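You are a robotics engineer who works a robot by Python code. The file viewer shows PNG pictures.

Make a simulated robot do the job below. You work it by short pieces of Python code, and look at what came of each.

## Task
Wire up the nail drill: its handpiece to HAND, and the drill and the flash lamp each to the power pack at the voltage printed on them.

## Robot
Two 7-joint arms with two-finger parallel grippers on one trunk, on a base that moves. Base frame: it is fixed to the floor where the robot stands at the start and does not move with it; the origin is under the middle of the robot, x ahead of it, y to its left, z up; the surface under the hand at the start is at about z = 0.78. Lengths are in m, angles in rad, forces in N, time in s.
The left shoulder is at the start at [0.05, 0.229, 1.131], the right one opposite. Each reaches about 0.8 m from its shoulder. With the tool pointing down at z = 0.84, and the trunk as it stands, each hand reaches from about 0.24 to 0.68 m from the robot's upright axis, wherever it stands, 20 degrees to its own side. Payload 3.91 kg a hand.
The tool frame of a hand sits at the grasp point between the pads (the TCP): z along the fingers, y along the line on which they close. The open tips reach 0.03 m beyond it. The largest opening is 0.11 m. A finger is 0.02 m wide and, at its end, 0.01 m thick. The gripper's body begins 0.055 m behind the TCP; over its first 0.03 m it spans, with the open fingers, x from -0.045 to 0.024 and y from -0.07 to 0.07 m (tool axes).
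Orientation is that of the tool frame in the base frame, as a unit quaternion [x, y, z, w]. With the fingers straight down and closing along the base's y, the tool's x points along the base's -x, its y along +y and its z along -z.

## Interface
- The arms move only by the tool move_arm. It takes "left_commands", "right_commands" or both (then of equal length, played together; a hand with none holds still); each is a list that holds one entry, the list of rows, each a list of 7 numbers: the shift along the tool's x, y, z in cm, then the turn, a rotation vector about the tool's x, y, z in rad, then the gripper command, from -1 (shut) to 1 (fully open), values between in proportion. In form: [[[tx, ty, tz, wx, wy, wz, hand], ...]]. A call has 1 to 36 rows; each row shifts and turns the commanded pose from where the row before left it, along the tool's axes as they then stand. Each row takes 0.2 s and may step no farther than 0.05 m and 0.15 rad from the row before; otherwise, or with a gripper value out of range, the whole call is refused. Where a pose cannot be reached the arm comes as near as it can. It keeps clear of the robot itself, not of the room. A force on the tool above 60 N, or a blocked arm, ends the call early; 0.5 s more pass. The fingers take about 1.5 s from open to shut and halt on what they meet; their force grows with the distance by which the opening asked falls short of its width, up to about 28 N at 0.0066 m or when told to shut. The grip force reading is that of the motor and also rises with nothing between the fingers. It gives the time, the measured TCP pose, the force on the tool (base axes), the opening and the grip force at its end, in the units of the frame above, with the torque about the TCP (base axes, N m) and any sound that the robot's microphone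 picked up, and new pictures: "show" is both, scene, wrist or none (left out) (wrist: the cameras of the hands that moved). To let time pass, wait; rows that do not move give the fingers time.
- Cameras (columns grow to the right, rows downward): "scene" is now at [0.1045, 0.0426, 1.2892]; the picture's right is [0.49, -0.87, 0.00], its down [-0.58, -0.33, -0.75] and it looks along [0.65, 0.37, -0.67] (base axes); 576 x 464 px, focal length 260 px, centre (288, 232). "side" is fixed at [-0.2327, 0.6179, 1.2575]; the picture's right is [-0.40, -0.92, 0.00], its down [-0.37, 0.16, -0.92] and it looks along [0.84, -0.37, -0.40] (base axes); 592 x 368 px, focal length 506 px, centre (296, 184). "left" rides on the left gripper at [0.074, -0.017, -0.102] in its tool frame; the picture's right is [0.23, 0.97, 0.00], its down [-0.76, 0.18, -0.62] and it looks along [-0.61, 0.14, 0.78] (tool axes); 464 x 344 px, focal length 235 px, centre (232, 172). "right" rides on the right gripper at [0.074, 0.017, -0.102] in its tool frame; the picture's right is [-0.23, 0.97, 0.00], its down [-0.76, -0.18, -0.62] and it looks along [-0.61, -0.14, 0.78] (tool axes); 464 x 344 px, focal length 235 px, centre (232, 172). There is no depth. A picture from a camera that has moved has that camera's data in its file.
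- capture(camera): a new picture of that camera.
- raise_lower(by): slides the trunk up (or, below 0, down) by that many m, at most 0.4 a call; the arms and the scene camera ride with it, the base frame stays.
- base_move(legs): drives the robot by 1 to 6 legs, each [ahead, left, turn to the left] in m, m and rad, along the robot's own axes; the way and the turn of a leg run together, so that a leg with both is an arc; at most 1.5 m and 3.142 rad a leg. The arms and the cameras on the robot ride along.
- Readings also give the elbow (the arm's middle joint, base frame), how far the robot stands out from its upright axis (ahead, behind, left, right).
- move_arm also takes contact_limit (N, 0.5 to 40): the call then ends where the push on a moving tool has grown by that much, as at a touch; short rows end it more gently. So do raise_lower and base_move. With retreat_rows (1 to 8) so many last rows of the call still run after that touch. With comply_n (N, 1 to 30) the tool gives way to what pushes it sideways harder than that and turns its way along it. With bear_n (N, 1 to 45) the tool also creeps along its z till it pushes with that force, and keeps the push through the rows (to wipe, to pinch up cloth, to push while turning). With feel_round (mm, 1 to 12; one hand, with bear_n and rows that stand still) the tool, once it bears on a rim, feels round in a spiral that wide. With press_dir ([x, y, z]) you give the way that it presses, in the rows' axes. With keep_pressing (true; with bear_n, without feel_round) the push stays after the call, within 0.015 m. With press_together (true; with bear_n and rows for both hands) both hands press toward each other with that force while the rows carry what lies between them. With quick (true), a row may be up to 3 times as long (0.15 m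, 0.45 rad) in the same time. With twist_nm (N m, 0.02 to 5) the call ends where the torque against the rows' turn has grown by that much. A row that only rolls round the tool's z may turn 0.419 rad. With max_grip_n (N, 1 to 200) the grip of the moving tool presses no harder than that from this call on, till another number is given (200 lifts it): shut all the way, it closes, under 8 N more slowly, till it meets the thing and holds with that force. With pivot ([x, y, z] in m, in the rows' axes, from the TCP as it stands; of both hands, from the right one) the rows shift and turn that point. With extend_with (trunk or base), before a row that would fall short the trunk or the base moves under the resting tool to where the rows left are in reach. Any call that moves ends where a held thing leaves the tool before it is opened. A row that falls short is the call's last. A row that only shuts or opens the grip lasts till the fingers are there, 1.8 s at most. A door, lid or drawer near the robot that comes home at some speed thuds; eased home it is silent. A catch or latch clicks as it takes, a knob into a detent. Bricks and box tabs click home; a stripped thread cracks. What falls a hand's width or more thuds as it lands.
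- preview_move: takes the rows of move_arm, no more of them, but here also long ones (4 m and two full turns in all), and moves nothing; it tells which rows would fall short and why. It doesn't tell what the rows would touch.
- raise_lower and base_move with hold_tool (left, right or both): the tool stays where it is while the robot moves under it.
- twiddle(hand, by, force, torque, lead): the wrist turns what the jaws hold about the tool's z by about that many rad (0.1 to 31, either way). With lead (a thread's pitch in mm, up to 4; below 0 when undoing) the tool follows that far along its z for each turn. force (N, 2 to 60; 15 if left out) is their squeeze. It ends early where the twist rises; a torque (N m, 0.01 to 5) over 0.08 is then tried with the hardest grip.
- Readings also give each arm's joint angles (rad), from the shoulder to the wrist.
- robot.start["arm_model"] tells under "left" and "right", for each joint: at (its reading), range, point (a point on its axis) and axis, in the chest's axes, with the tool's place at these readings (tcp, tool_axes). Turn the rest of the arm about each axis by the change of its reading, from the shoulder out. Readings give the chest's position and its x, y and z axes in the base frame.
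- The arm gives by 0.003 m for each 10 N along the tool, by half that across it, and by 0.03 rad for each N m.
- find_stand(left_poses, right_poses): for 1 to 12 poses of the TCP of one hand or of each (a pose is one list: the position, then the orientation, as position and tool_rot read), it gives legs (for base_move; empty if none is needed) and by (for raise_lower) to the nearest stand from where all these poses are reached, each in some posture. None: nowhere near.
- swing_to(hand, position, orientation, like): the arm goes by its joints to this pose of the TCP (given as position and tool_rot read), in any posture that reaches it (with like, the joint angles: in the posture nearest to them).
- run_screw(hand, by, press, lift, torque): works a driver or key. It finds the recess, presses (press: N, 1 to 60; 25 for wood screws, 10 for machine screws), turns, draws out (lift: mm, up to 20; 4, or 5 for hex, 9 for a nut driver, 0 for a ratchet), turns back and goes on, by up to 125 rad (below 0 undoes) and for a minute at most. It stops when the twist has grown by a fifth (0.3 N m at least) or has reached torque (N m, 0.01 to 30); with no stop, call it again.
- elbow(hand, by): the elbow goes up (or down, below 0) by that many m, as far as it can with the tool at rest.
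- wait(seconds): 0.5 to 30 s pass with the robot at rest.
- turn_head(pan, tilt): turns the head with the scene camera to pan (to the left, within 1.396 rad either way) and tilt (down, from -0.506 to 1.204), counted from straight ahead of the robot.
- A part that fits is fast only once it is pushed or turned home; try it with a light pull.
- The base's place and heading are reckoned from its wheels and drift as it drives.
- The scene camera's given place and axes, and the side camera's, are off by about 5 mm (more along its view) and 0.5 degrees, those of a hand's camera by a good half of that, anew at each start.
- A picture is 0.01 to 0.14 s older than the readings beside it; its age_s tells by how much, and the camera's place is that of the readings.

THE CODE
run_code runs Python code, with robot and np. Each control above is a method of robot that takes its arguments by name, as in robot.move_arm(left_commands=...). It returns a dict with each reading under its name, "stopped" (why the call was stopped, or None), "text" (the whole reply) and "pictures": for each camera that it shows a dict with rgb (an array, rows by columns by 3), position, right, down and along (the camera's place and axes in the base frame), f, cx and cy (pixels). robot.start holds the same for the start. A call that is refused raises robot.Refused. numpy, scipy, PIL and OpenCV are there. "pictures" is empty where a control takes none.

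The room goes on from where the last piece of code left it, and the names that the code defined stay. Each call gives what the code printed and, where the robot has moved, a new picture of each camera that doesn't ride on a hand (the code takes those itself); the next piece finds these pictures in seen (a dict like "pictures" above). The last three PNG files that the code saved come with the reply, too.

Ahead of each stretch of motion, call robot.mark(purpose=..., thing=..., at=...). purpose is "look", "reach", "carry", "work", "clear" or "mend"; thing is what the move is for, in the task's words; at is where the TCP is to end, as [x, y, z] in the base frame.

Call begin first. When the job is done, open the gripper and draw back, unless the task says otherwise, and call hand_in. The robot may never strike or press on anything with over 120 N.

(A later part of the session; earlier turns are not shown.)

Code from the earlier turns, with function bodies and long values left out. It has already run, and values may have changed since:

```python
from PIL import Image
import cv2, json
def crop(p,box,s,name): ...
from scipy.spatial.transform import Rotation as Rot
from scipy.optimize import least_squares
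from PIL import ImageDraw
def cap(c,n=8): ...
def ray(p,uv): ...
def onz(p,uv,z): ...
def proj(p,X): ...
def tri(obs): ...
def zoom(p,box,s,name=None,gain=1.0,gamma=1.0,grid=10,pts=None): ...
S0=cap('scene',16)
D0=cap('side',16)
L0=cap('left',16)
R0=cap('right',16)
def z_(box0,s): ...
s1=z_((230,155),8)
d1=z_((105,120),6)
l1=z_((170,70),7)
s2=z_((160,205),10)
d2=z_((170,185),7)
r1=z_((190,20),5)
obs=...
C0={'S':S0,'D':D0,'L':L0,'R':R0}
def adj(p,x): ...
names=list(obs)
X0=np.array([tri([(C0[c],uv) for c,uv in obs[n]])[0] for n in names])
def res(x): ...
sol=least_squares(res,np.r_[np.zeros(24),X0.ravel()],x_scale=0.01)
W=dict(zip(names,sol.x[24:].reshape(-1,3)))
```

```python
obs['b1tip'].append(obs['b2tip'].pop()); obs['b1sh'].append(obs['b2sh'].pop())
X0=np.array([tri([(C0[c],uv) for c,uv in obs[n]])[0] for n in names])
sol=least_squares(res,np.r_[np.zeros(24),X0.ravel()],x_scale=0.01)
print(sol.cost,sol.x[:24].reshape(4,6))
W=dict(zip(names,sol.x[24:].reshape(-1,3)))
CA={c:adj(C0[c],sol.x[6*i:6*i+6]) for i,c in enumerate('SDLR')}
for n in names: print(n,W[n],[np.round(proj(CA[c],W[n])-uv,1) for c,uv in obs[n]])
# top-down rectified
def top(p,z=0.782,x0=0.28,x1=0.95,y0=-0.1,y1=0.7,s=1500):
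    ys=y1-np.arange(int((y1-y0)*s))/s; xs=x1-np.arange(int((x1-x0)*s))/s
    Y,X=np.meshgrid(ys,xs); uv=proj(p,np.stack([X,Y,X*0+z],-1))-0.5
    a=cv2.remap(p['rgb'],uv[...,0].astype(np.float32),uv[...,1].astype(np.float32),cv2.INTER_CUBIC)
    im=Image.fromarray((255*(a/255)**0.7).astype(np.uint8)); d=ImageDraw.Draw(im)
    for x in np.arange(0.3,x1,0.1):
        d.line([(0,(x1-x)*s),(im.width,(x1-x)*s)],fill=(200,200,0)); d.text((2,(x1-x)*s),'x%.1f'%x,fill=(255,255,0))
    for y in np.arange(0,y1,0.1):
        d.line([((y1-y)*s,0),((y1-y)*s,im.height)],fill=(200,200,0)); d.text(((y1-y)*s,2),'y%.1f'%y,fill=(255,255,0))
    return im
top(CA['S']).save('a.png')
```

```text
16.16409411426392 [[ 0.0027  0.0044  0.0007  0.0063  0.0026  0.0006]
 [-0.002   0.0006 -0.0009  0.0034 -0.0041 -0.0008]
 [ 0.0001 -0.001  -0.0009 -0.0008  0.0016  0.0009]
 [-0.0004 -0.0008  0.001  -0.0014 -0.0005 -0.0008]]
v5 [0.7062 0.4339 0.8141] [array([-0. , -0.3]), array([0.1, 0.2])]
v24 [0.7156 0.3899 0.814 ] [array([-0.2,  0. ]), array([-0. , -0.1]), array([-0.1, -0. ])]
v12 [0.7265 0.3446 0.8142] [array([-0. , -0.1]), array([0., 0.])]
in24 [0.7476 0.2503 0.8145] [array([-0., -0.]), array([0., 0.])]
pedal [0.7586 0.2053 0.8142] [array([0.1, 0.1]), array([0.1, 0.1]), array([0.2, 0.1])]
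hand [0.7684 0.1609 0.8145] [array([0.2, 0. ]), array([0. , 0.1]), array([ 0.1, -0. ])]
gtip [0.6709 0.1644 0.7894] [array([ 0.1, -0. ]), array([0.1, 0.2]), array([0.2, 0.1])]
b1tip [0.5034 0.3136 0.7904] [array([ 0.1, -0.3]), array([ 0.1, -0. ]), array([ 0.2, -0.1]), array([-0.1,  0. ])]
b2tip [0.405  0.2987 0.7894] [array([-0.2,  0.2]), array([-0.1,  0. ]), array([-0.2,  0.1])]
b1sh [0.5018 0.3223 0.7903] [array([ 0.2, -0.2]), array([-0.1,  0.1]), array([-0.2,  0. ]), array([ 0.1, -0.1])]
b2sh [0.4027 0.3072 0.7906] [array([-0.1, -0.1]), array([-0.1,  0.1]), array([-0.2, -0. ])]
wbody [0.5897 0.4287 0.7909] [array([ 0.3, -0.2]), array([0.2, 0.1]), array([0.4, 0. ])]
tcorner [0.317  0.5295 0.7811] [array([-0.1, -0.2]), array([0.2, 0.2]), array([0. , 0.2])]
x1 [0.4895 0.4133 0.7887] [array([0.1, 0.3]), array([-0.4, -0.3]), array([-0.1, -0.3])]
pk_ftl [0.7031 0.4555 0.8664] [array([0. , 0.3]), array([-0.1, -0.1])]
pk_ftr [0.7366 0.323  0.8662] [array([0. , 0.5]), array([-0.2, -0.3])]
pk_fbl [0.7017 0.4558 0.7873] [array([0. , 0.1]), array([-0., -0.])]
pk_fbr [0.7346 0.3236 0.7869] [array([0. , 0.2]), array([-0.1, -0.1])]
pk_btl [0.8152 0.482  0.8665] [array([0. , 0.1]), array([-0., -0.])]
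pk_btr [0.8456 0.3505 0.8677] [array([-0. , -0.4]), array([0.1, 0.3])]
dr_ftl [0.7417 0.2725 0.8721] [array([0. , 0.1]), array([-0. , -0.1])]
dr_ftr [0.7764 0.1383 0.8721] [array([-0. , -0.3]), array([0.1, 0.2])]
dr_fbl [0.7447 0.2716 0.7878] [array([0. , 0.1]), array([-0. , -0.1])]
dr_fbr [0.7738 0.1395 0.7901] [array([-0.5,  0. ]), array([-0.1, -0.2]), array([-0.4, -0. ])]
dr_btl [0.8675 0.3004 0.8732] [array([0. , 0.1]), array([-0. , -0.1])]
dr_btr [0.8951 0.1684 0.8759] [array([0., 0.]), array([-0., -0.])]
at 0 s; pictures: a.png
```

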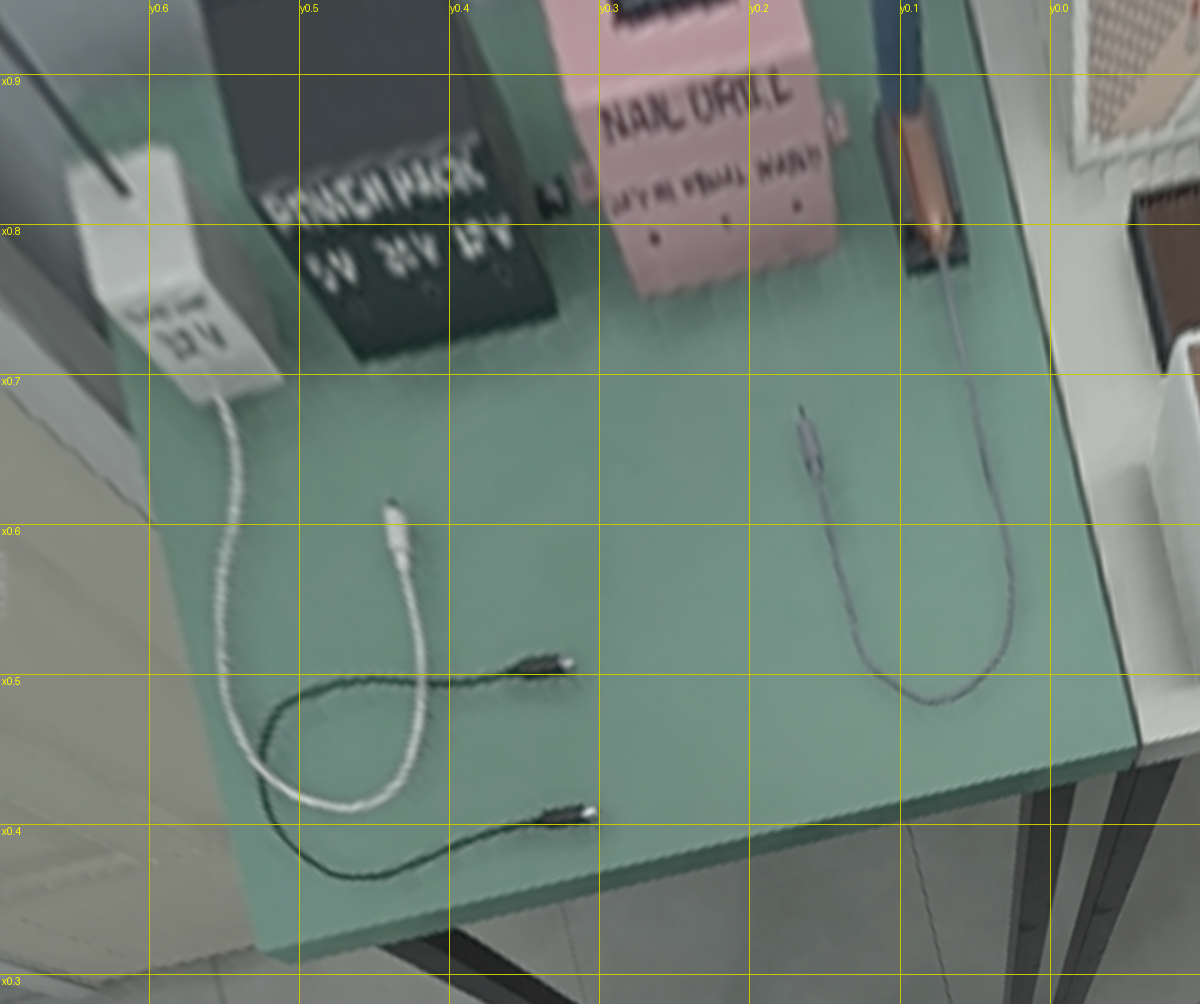

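```python
yawT=np.arctan2(W['hand'][0]-W['v5'][0],-(W['hand'][1]-W['v5'][1])); print(np.degrees(yawT))
print('legs',onz(CA['S'],(347,417),0),onz(CA['S'],(231,379),0),onz(CA['S'],(368,424),0))
print('edge',onz(CA['S'],(163.5,272.9),0.783),onz(CA['S'],(420.5,338),0.783))
def toolR(yaw,tilt):
    # plug direction = yaw ; fingers lean forward by tilt
    n=np.array([np.cos(yaw),np.sin(yaw),0]); l=np.array([-np.sin(yaw),np.cos(yaw),0])
    z=n*np.sin(tilt)+np.array([0,0,-np.cos(tilt)]); return np.column_stack([np.cross(l,z),l,z])
def dirv(yaw): return np.array([np.cos(yaw),np.sin(yaw),0])
def pose7(p,Rm): return [float(x) for x in np.r_[p,Rot.from_matrix(Rm).as_quat()]]
for tilt in (15,20,25,35):
    t=np.radians(tilt); ps=[]
    for n in('hand','v24','in24','v12'):
        Rm=toolR(yawT,t); ps.append(pose7(W[n]-0.012*dirv(yawT)-0.024*Rm[:,2],Rm))
    for n,y in(('gtip',yawT),('b1tip',yawT-np.pi/2),('b2tip',yawT-np.pi/2),('wbody',yawT)):
        Rm=toolR(y,t); ps.append(pose7(W[n]-0.022*dirv(y)-0.024*Rm[:,2],Rm))
    r=robot.find_stand(left_poses=ps); print(tilt,r['text'])
AM=robot.start['arm_model']['left']
def fk(q,m=AM):
    T=np.eye(4); pts=[]
    for i in range(7):
        pt=np.array(m['point'][i]); pts.append((T@np.r_[pt,1])[:3])
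        Ri=Rot.from_rotvec(np.array(m['axis'][i])*(q[i]-m['at'][i])).as_matrix()
        Ti=np.eye(4);Ti[:3,:3]=Ri;Ti[:3,3]=pt-Ri@pt;T=T@Ti
    return (T@np.r_[m['tcp'],1])[:3],T[:3,:3]@np.array(m['tool_axes']).T,pts
def ik(p,Rm,q0,chest):
    lo,hi=np.array(AM['range']).T
    def f(q):
        a,b,_=fk(q); return np.r_[(a+chest-p)*10,Rot.from_matrix(b@Rm.T).as_rotvec()*2,0.01*(q-q0)]
    s=least_squares(f,q0,bounds=(lo,hi)); return s.x,np.linalg.norm(s.fun[:6])
t=np.radians(20)
for dx in (0.07,0.1):
  q=np.array(AM['at'])
  for n,y,b in(('gtip',yawT,.022),('hand',yawT,.012),('b1tip',yawT-np.pi/2,.022),('v24',yawT,.012),('b2tip',yawT-np.pi/2,.022),('in24',yawT,.012),('wbody',yawT,0),('v12',yawT,.012)):
    Rm=toolR(y,t); q,e=ik(W[n]-b*dirv(y)-0.024*Rm[:,2],Rm,q,np.array([dx,0,1.132])); print(dx,n,q.round(2),round(e,4),fk(q)[2][3]+[dx,0,1.132])
```

```text
12.851453449317507
legs [ 0.4807 -0.0123  0.    ] [0.359  0.4987 0.    ] [ 0.5    -0.0949  0.    ]
edge [0.316  0.5269 0.783 ] [ 0.4524 -0.0587  0.783 ]
15 legs: [[0.15, 0.0, 0.0], [0.0, 0.0, -0.262]]
by: 0.0
20 legs: [[0.15, 0.0, 0.0]]
by: 0.0
25 legs: [[0.15, 0.0, 0.0]]
by: 0.0
35 legs: [[0.15, 0.0, 0.0]]
by: 0.0
0.07 gtip [-1.15  2.57  0.64  1.77  1.36 -0.57  1.49] 0.8364 [0.37   0.3878 1.2257]
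0.07 hand [-1.15  2.57  0.69  1.57  1.56 -0.52  1.21] 1.2942 [0.3701 0.3872 1.2264]
0.07 b1tip [-1.15  2.05  0.53  1.73  2.1  -0.7  -1.15] 0.0004 [0.2655 0.4996 1.1778]
0.07 v24 [-1.15  2.57  0.31  1.29  2.15 -0.45  0.57] 0.3201 [0.3683 0.3927 1.2217]
0.07 b2tip [-0.74  1.95  0.03  2.09  1.84 -0.54 -0.94] 0.0002 [0.2118 0.5172 1.2026]
0.07 in24 [-1.15  2.57  0.57  1.48  1.69 -0.51  1.05] 0.8144 [0.3698 0.3887 1.2248]
0.07 wbody [-1.12  2.26  0.36  1.57  1.6  -0.49  0.87] 0.0 [0.3112 0.463  1.2039]
0.07 v12 [-1.15  2.57  0.41  1.36  1.95 -0.47  0.77] 0.4413 [0.369  0.3911 1.2227]
0.1 gtip [-1.15  2.57  0.64  1.83  1.3  -0.6   1.57] 0.705 [0.4    0.3879 1.2256]
0.1 hand [-1.15  2.57  0.69  1.61  1.52 -0.55  1.27] 1.1142 [0.4001 0.3872 1.2264]
0.1 b1tip [-1.15  1.92  0.58  1.84  1.92 -0.75 -1.04] 0.0003 [0.2618 0.5171 1.1634]
0.1 v24 [-1.15  2.57  0.29  1.33  2.12 -0.45  0.61] 0.1135 [0.3982 0.393  1.2215]
0.1 b2tip [-1.08  1.52  0.56  2.18  1.52 -0.92 -0.85] 0.0002 [0.1531 0.5391 1.1143]
0.1 in24 [-1.15  2.57  0.57  1.52  1.64 -0.54  1.12] 0.6228 [0.3998 0.3887 1.2248]
0.1 wbody [-1.04  2.21  0.28  1.69  1.45 -0.48  1.  ] 0.0 [0.3228 0.4745 1.2117]
0.1 v12 [-1.15  2.57  0.4   1.4   1.9  -0.49  0.83] 0.2377 [0.3989 0.3913 1.2226]
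at 0 s; pictures: scene, side
```

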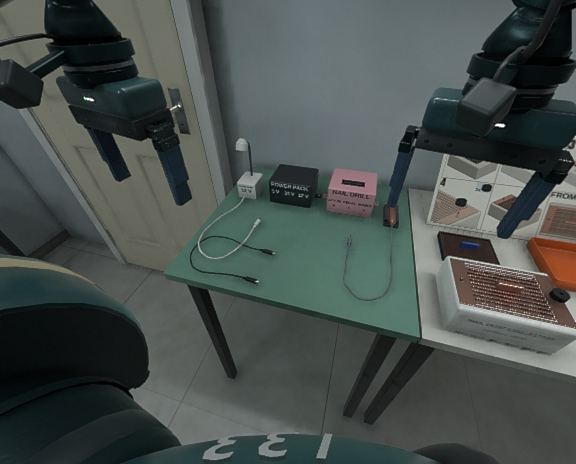

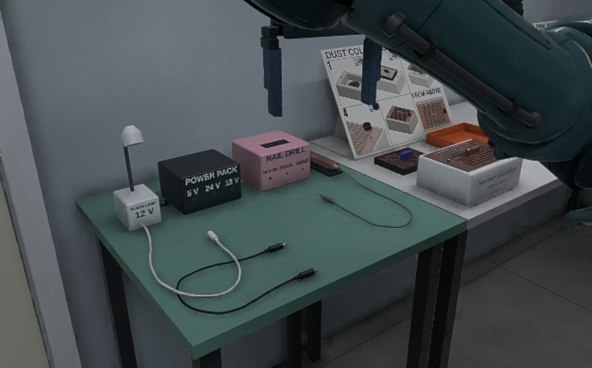

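```python
last=robot.start
def cur(h='left'): return np.array(last[h+'_position']),Rot.from_quat(last[h+'_tool_rot']).as_matrix()
def rows_from(poses,p0,R0_):
    rows=[]
    for p,Rm,g in poses:
        rows.append([float(x) for x in np.r_[R0_.T@(p-p0)*100,Rot.from_matrix(R0_.T@Rm).as_rotvec(),g]]); p0,R0_=p,Rm
    return rows
for h in ('left','right'):
 for dx in (0.08,0.12):
  for tilt in (20,):
    t=np.radians(tilt); ps=[]
    for n,y,b in(('gtip',yawT,.022),('hand',yawT,.012),('b1tip',yawT-np.pi/2,.022),('v24',yawT,.012),('b2tip',yawT-np.pi/2,.022),('in24',yawT,.012),('wbody',yawT,0),('v12',yawT,.012)):
        Rm=toolR(y,t); ps.append((W[n]-b*dirv(y)-0.024*Rm[:,2]-[dx,0,0],Rm,0))
    r=robot.preview_move(**{h+'_commands':[rows_from(ps,*cur(h))]}); print(h,dx,tilt,r['text'])
print(r.keys())
rng=np.random.default_rng(0); lo,hi=np.array(AM['range']).T
Rm=toolR(yawT,t)
for i in range(10):
    q,e=ik(W['hand']-.012*dirv(yawT)-0.024*Rm[:,2],Rm,rng.uniform(lo,hi),np.array([0.1,0,1.132])); print(q.round(2),round(e,4),fk(q)[2][3]+[.1,0,1.132])
```

```text
left 0.08 20 left hand would fall short: row 1, 2, 3, 4, 5, 6, 7, 8 (row 1: joint 1, 2 at its end (1 is at the shoulder); short by 0.095 m and 0.07 rad; another posture of the arm reaches the last pose; with extend_with the robot looks for a place from which the rows are in reach)
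left 0.12 20 left hand would fall short: row 1, 2, 3, 6, 7, 8 (row 1: joint 1, 2 at its end (1 is at the shoulder); short by 0.075 m and 0.07 rad; another posture of the arm reaches the last pose; with extend_with the robot looks for a place from which the rows are in reach)
right 0.08 20 right hand would fall short: row 2, 3, 4, 5, 6, 7, 8 (row 2: joint 2 at its end (1 is at the shoulder); short by 0.109 m and 0.0 rad; no clear posture reaches the last pose from here; it does with the base 0.141 m ahead and 0.141 to the left; with extend_with the robot looks for a place from which the rows are in reach)
right 0.12 20 right hand would fall short: row 2, 3, 4, 5, 6, 7, 8 (row 2: joint 2 at its end (1 is at the shoulder); short by 0.066 m and 0.0 rad; no clear posture reaches the last pose from here; it does with the base 0.141 m ahead and 0.141 to the left; with extend_with the robot looks for a place from which the rows are in reach)
dict_keys(['stopped', 'text', 'right hand would fall short', 'pictures'])
[ 1.77  0.11 -2.57  1.    2.05 -0.72  0.97] 0.0001 [0.4566 0.2526 1.1762]
[ 1.73 -0.4   2.57  0.89 -2.38 -0.71  0.06] 0.1214 [0.4386 0.118  1.1617]
[ 1.73 -0.4   2.57  0.89 -2.38 -0.71  0.06] 0.1214 [0.4386 0.118  1.1617]
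[-1.15  2.57  0.46  1.54 -0.24  0.12  3.  ] 1.4159 [0.3992 0.3904 1.2233]
[ 0.89  0.01 -0.01  0.91 -2.86  1.45  3.  ] 0.9826 [0.4027 0.2318 0.9513]
[ 0.98  0.16 -0.69  1.   -2.7   1.49 -2.46] 0.0003 [0.4147 0.2657 0.9736]
[ 1.24  0.32 -1.32  1.   -2.18  1.3  -2.22] 0.0001 [0.4358 0.3077 1.039 ]
[ 1.46  0.32 -1.8   1.   -1.82  1.1  -2.12] 0.0003 [0.4482 0.3083 1.0956]
[ 1.69  0.2  -2.32  1.   -1.36  0.84 -2.12] 0.0002 [0.456  0.2778 1.1543]
[ 1.37 -0.15 -0.9   0.03  0.71 -1.21  0.45] 0.4245 [0.4505 0.1678 1.0824]
at 0 s; pictures: scene, side
```

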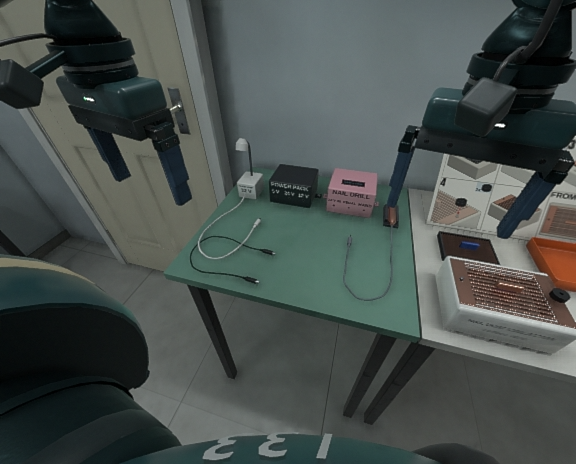

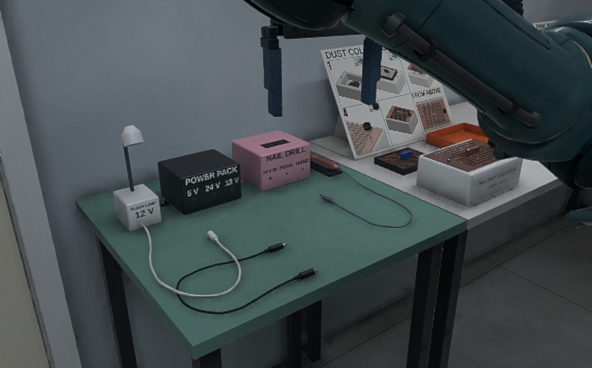

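```python
robot.mark(purpose='reach',thing="handpiece's plug",at=[0.423,0.252,1.13])
last=robot.base_move(legs=[[0.055,0,-0.30]]); print(last['text'])
S1=cap('scene',12);L1=cap('left',12);D1=cap('side',8);R1=cap('right',8)
zoom(L1,(0,0,464,260),3,'a.png',gain=1.3,gamma=0.8,grid=20)
```

```text
time_s: 1.5
left_position: [0.4305, 0.2474, 1.1301]
left_tool_rot: [0.155, 0.988, 0.0, 0.001]
left_contact_force: [-0.2, 0.3, 0.5]
left_wrist_torque: [-0.03, -0.02, 0.03]
left_gripper_width: 0.1102
left_finger_force: 0.1
left_joint angles: [0.328, 2.059, 0.112, 2.15, 2.215, -1.672, 0.56]
left_elbow: [0.2262, 0.4589, 1.2768]
right_position: [0.4531, -0.1279, 1.1218]
right_tool_rot: [0.154, 0.988, 0.001, 0.0]
right_contact_force: [-1.1, 0.1, 0.3]
right_wrist_torque: [0.0, -0.05, -0.01]
right_gripper_width: 0.1101
right_finger_force: 0.0
right_joint angles: [1.798, 0.185, -1.276, 1.513, -1.353, 1.911, -1.744]
right_elbow: [0.3022, -0.3659, 1.2085]
trunk travel left (down, up): [-0.351, 0.152]
robot x, y, heading: [0.0516, -0.0053, -0.309]
stands out: [0.461, 0.295, 0.576, 0.33]
chest position: [0.0536, -0.0068, 1.1305]
chest axes: [[0.9527, -0.3041, 0.0006], [0.3041, 0.9527, -0.0003], [-0.0005, 0.0004, 1.0]]
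head pan, tilt: [0.515, 0.728]
at 1 s; pictures: scene, side, a.png
```

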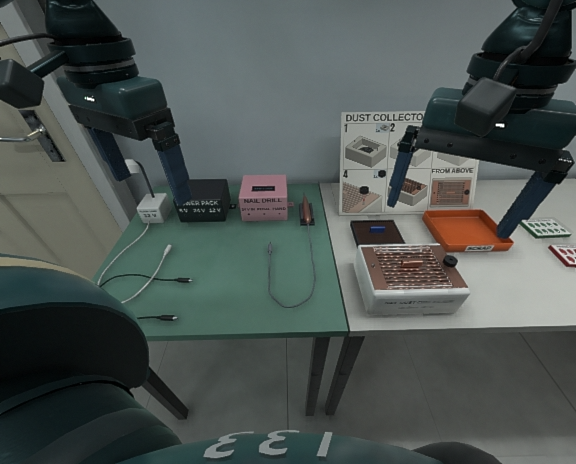

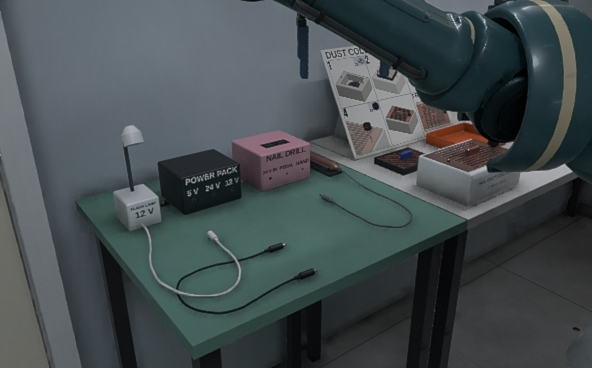

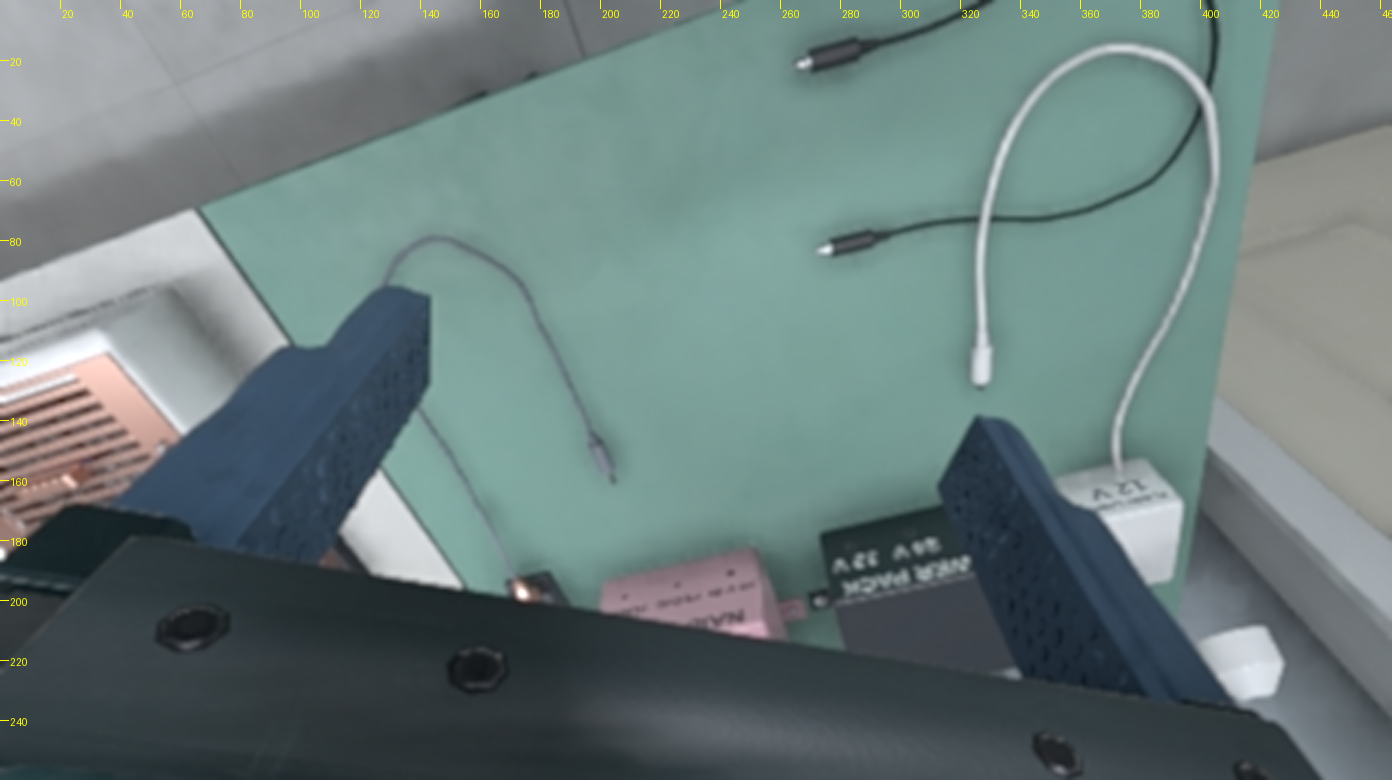

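```python
L1['tp'],L1['tR']=cur(); L0['tp'],L0['tR']=np.array(robot.start['left_position']),Rot.from_quat(robot.start['left_tool_rot']).as_matrix()
print(last['left_tool_rot'],last['left_position'])
key=['v5','v24','v12','in24','pedal','hand','gtip','b1tip','b2tip','wbody']
zoom(L1,(180,0,350,215),6,'a.png',gain=1.3,gamma=0.7,pts=[proj(L1,W[n]) for n in key])
zoom(S1,(150,170,330,330),7,'b.png',gain=1.3,gamma=0.7,pts=[proj(S1,W[n]) for n in key])
chest=np.array(last['chest position']); CR=np.array(last['chest axes']).T
def ikw(p,Rm,q0): return ik(CR.T@(p-chest),CR.T@Rm,np.array(q0,float),np.zeros(3))
t=np.radians(20); Rm=toolR(yawT,t)
G=W['gtip']-0.024*dirv(yawT)-0.024*Rm[:,2]
pre=G-0.10*Rm[:,2]; print(G,pre)
q0=np.array(last['left_joint angles'])
for seed in ([1.4,0.5,-1.6,1.4,1.3,-1.2,1.2],[1.7,0.6,-2.0,1.4,1.7,-1.2,1.2],[1.1,0.6,-1.2,1.4,1.0,-1.4,1.2]):
    q,e=ikw(pre,Rm,seed); print(q.round(2),e,CR@fk(q)[2][3]+chest)
    for s in np.linspace(0,1,6):
        a,b,pts=fk(q0+(q-q0)*s); print('   ',CR@a+chest,(CR@b)[:,2].round(2),CR@pts[3]+chest)
q=np.array([1.4,0.5,-1.6,1.4,1.3,-1.2,1.2])
for n,y,b in(('gtip',yawT,.022),('hand',yawT,.012),('b1tip',yawT-np.pi/2,.022),('v24',yawT,.012),('b2tip',yawT-np.pi/2,.022),('in24',yawT,.012),('wbody',yawT,0),('v12',yawT,.012)):
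    Rm=toolR(y,t); q,e=ikw(W[n]-b*dirv(y)-0.024*Rm[:,2],Rm,q); print(n,q.round(2),round(e,4),CR@fk(q)[2][3]+chest)
```

```text
[0.155, 0.988, 0.0, 0.001] [0.4305, 0.2474, 1.1301]
[0.6395 0.1573 0.812 ] [0.6062 0.1497 0.9059]
[ 1.48  1.09 -1.62  1.93  1.14 -1.41  1.43] 5.800522739684789e-05 [0.4046 0.4003 1.1156]
    [0.4312 0.2482 1.1294] [ 0. -0. -1.] [0.2265 0.4648 1.2763]
    [0.4707 0.2799 1.0793] [ 0.05 -0.1  -0.99] [0.234  0.4889 1.2132]
    [0.5077 0.2774 1.0185] [ 0.08 -0.14 -0.99] [0.2626 0.4919 1.1565]
    [0.5423 0.2443 0.9631] [ 0.11 -0.12 -0.99] [0.3067 0.4752 1.1173]
    [0.5742 0.1958 0.9239] [ 0.18 -0.04 -0.98] [0.3575 0.443  1.1029]
    [0.6062 0.1497 0.9059] [ 0.33  0.08 -0.94] [0.4046 0.4003 1.1156]
[ 1.85  1.04 -2.07  1.93  1.25 -1.24  1.5 ] 8.220374266055126e-05 [0.4096 0.3914 1.1681]
    [0.4312 0.2482 1.1294] [ 0. -0. -1.] [0.2265 0.4648 1.2763]
    [0.4704 0.2762 1.0729] [ 0.05 -0.16 -0.99] [0.2309 0.4912 1.2068]
    [0.5073 0.2597 1.0071] [ 0.06 -0.23 -0.97] [0.2647 0.4918 1.1487]
    [0.5397 0.2124 0.9519] [ 0.08 -0.22 -0.97] [0.3169 0.4701 1.1189]
    [0.5689 0.1657 0.9163] [ 0.16 -0.1  -0.98] [0.3709 0.4338 1.1259]
    [0.6062 0.1497 0.9059] [ 0.33  0.08 -0.94] [0.4096 0.3914 1.1681]
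[ 1.1   1.05 -1.15  1.93  1.02 -1.58  1.34] 4.395199619203666e-05 [0.3974 0.3973 1.0617]
    [0.4312 0.2482 1.1294] [ 0. -0. -1.] [0.2265 0.4648 1.2763]
    [0.4724 0.2796 1.0834] [ 0.06 -0.06 -1.  ] [0.2405 0.4869 1.215 ]
    [0.5103 0.284  1.027 ] [ 0.1  -0.07 -0.99] [0.2683 0.49   1.1567]
    [0.5458 0.2599 0.9722] [ 0.13 -0.05 -0.99] [0.307  0.4746 1.1085]
    [0.5781 0.2124 0.9297] [ 0.2   0.01 -0.98] [0.352  0.4426 1.0758]
    [0.6062 0.1497 0.9059] [ 0.33  0.08 -0.94] [0.3974 0.3973 1.0617]
gtip [ 1.33  1.   -1.7   1.69  1.03 -1.18  1.39] 0.0001 [0.4174 0.3794 1.0841]
hand [ 1.38  0.78 -1.62  1.17  1.21 -1.15  1.04] 0.0001 [0.4523 0.3191 1.0838]
b1tip [ 1.38  1.74 -1.87  1.84  1.81 -0.91 -1.1 ] 0.0003 [0.233  0.5006 1.1308]
v24 [ 1.46  1.29 -1.81  1.32  1.41 -0.94  0.66] 0.0002 [0.3583 0.4434 1.1143]
b2tip [ 1.39  2.   -1.98  2.17  1.63 -0.84 -1.02] 0.0002 [0.1514 0.506  1.143 ]
in24 [ 1.48  1.   -1.82  1.31  1.31 -1.03  0.97] 0.0002 [0.4206 0.3798 1.1094]
wbody [ 1.42  1.64 -1.88  1.7   1.25 -0.84  0.75] 0.0 [0.2612 0.4934 1.1249]
v12 [ 1.47  1.21 -1.81  1.34  1.36 -0.97  0.78] 0.0001 [0.3778 0.4272 1.1128]
at 1 s; pictures: a.png, b.png
```

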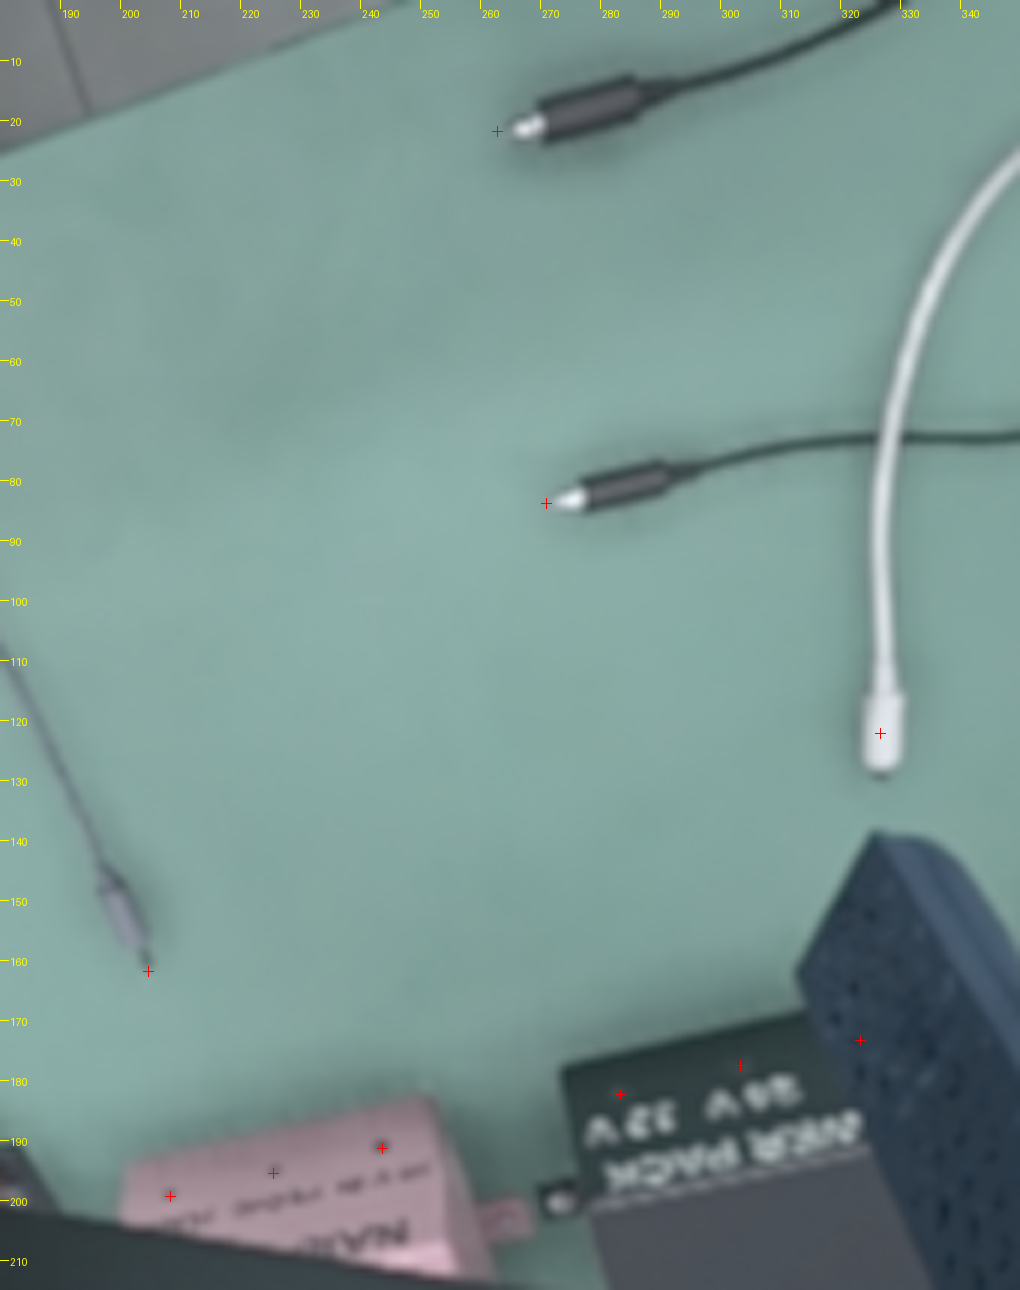

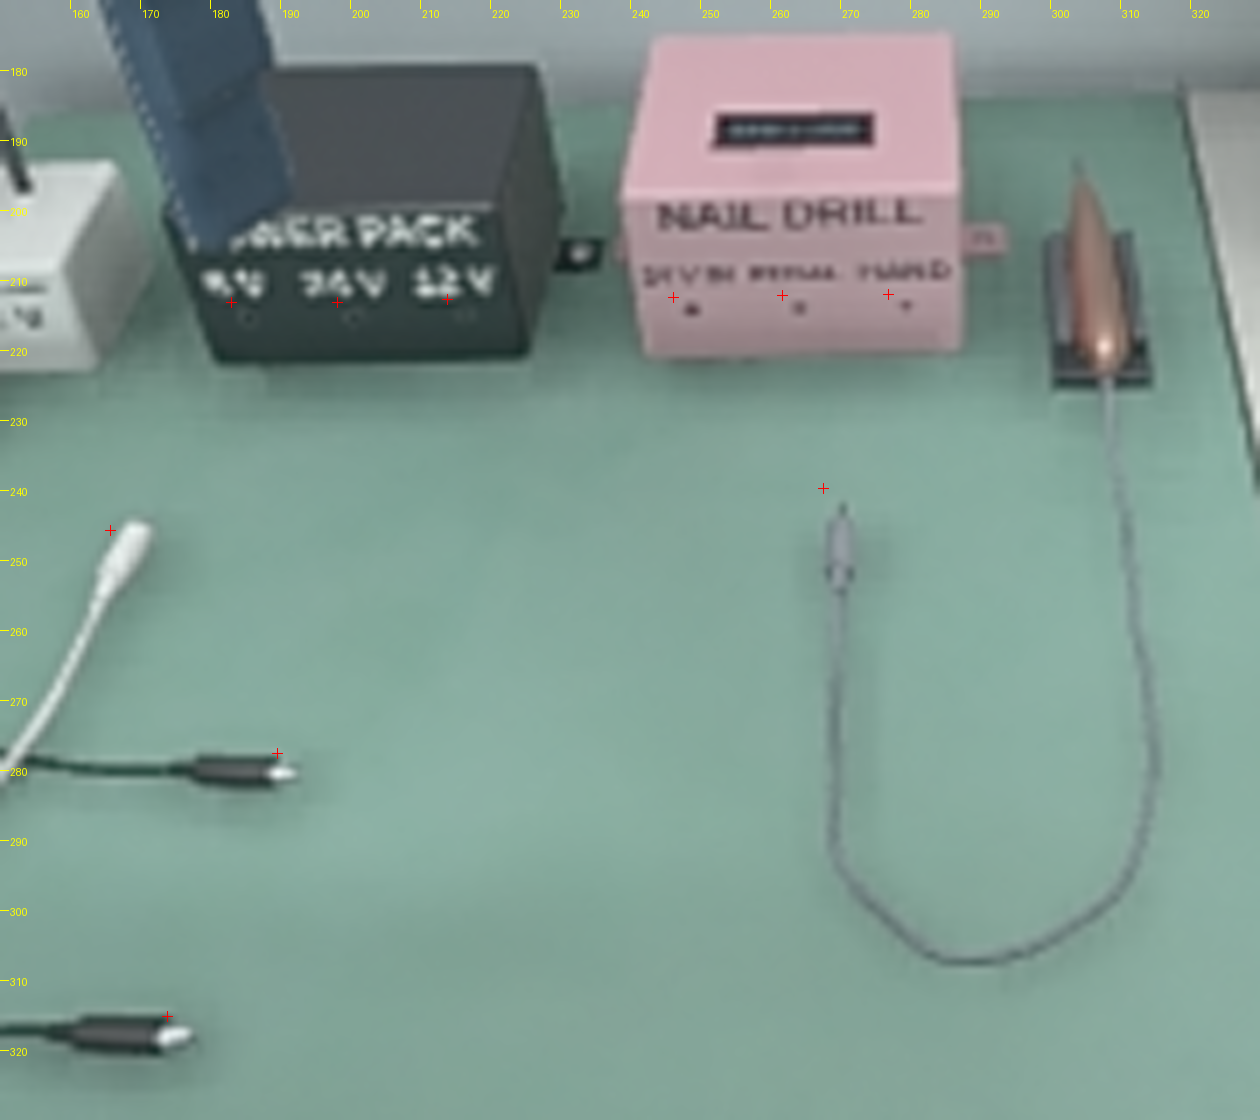

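```python
TILT=np.radians(20); Rm=toolR(yawT,TILT)
pre=G-0.085*Rm[:,2]
robot.mark(purpose='reach',thing="handpiece's plug",at=[float(x) for x in G])
last=robot.swing_to(hand='left',position=[float(x) for x in pre],orientation=[float(x) for x in Rot.from_matrix(Rm).as_quat()],like=[1.48,1.09,-1.62,1.93,1.14,-1.41,1.43])
print(last['text']); print(pre)
def capL(n=10):
    p=cap('left',n); p['tp'],p['tR']=cur(); p['w']=last['left_gripper_width']; return p
L2=capL()
for p in (L0,L1,L2):
    print(p['tR'].T@(p['position']-p['tp']),p['tR'].T@p['right'],p['tR'].T@p['down'],p['tR'].T@p['along'])
zoom(L2,(0,0,464,260),3,'a.png',gain=1.3,gamma=0.8,grid=20,pts=[proj(L2,W[n]) for n in key])
```

```text
time_s: 4.9
left_position: [0.6118, 0.1506, 0.8918]
left_tool_rot: [-0.109, 0.979, 0.018, 0.173]
left_contact_force: [0.3, 0.4, -0.9]
left_wrist_torque: [0.02, 0.0, 0.01]
left_gripper_width: 0.1102
left_finger_force: 0.1
left_joint angles: [1.405, 1.086, -1.566, 1.904, 1.107, -1.393, 1.407]
left_elbow: [0.4041, 0.3971, 1.104]
right_position: [0.453, -0.1296, 1.1211]
right_tool_rot: [0.154, 0.988, 0.001, 0.0]
right_contact_force: [-0.1, -0.1, 0.4]
right_wrist_torque: [0.01, -0.04, 0.0]
right_gripper_width: 0.1101
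right_finger_force: 0.0
right_joint angles: [1.799, 0.187, -1.279, 1.513, -1.353, 1.909, -1.744]
right_elbow: [0.3028, -0.3701, 1.2076]
trunk travel left (down, up): [-0.351, 0.152]
robot x, y, heading: [0.0518, -0.0054, -0.309]
stands out: [0.532, 0.295, 0.556, 0.331]
chest position: [0.0541, -0.0072, 1.131]
chest axes: [[0.9525, -0.3045, 0.0], [0.3045, 0.9525, 0.0], [0.0, 0.0, 1.0]]
head pan, tilt: [0.515, 0.728]
[0.6112 0.1508 0.8918]
[ 0.0729 -0.0182 -0.1021] [0.227  0.9739 0.0016] [-0.7604  0.1783 -0.6246] [-0.6085  0.1405  0.7809]
[ 0.0745 -0.0171 -0.1012] [0.2292 0.9734 0.0014] [-0.7618  0.1803 -0.6222] [-0.6059  0.1415  0.7827]
[ 0.0738 -0.0168 -0.1011] [0.2279 0.9736 0.0014] [-0.7623  0.1793 -0.6219] [-0.6059  0.1406  0.7831]
at 5 s; pictures: scene, side, a.png
```

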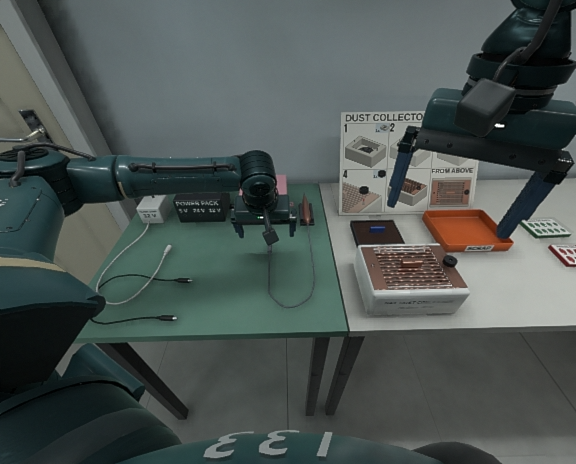

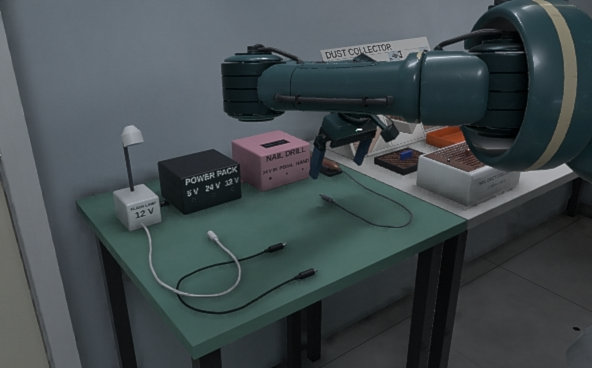

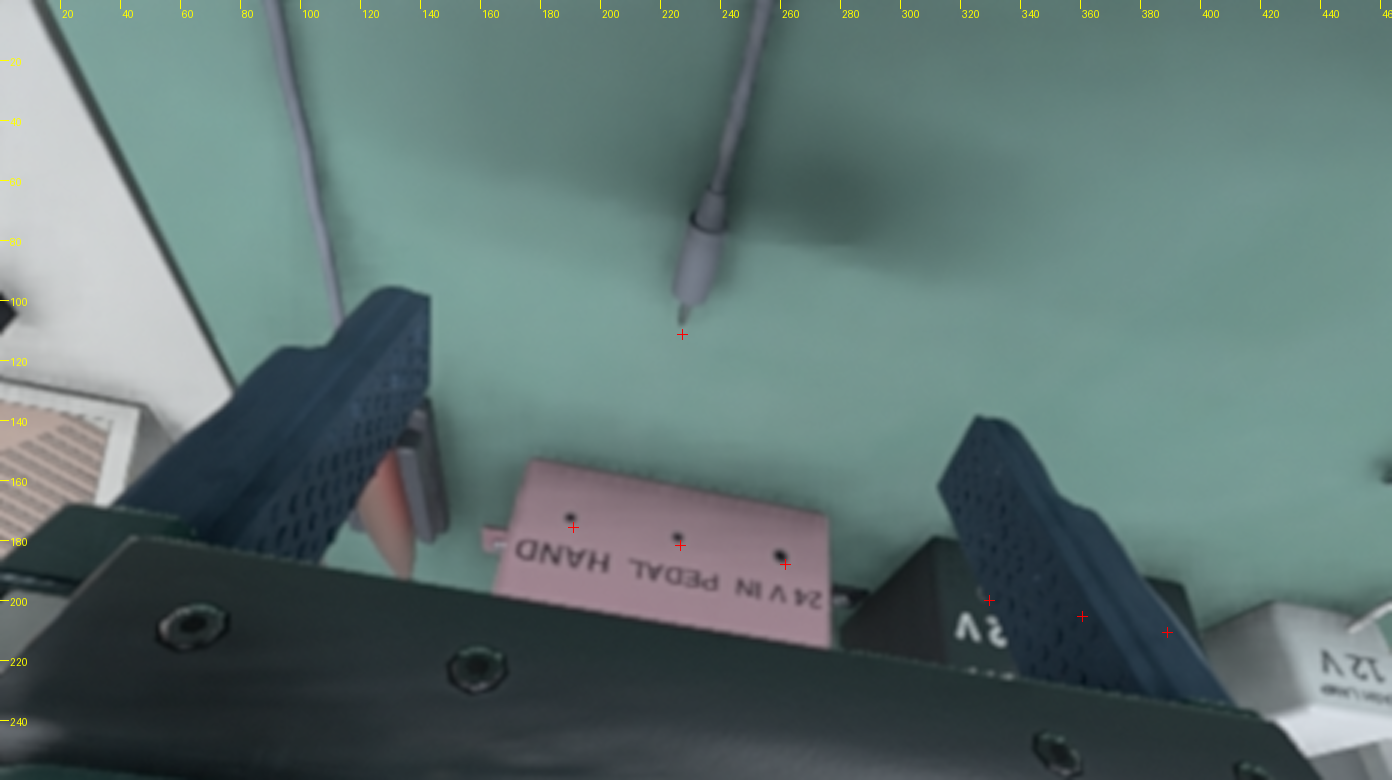

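```python
camT={'position':np.array([0.0738,-0.0170,-0.1015]),'right':np.array([0.2279,0.9736,0.0014]),'down':np.array([-0.7615,0.1793,-0.6229]),'along':np.array([-0.6068,0.1409,0.7822]),'f':235.4,'cx':232.,'cy':172.}
print(Rm.T@(L2['position']-pre),Rm.T@L2['right'],Rm.T@L2['down'],Rm.T@L2['along'])
for h,p in (('right',R0),('left',L0)):
    m=robot.start['arm_model'][h]; A=np.array(m['tool_axes']); print(A@(p['position']-m['tcp']-[0,0,1.131]),A@p['right'],A@p['down'],A@p['along'])
fp=[(sx*0.01,sy*0.0551,0.03) for sx in(1,-1) for sy in(-1,1)]
print([proj(camT,x) for x in fp])
a=zoom(L2,(100,85,160,145),11,gain=1.5,gamma=0.7,pts=[proj(camT,x) for x in fp]); b=zoom(L2,(300,125,360,185),11,gain=1.5,gamma=0.7,pts=[proj(camT,x) for x in fp])
Image.fromarray(np.hstack([a,b])).save('a.png')
zoom(L2,(205,50,265,120),14,'b.png',gain=1.6,gamma=1)
zoom(L2,(160,145,340,220),8,'c.png',gain=1.5,gamma=0.7)
```

```text
[ 0.0734 -0.0166 -0.1009] [0.226  0.9741 0.0048] [-0.7623  0.1799 -0.6217] [-0.6065  0.1368  0.7833]
[ 0.0734  0.0167 -0.1012] [-0.2265  0.974   0.0001] [-0.7613 -0.177  -0.6238] [-0.6076 -0.1415  0.7817]
[ 0.0729 -0.0181 -0.1024] [0.2262 0.9741 0.0017] [-0.761   0.1779 -0.6239] [-0.608   0.1398  0.7814]
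[array([143.0799, 102.5941]), array([318.6322, 140.3509]), array([143.1216, 132.4406]), array([305.6686, 164.573 ])]
at 5 s; pictures: a.png, b.png, c.png
```

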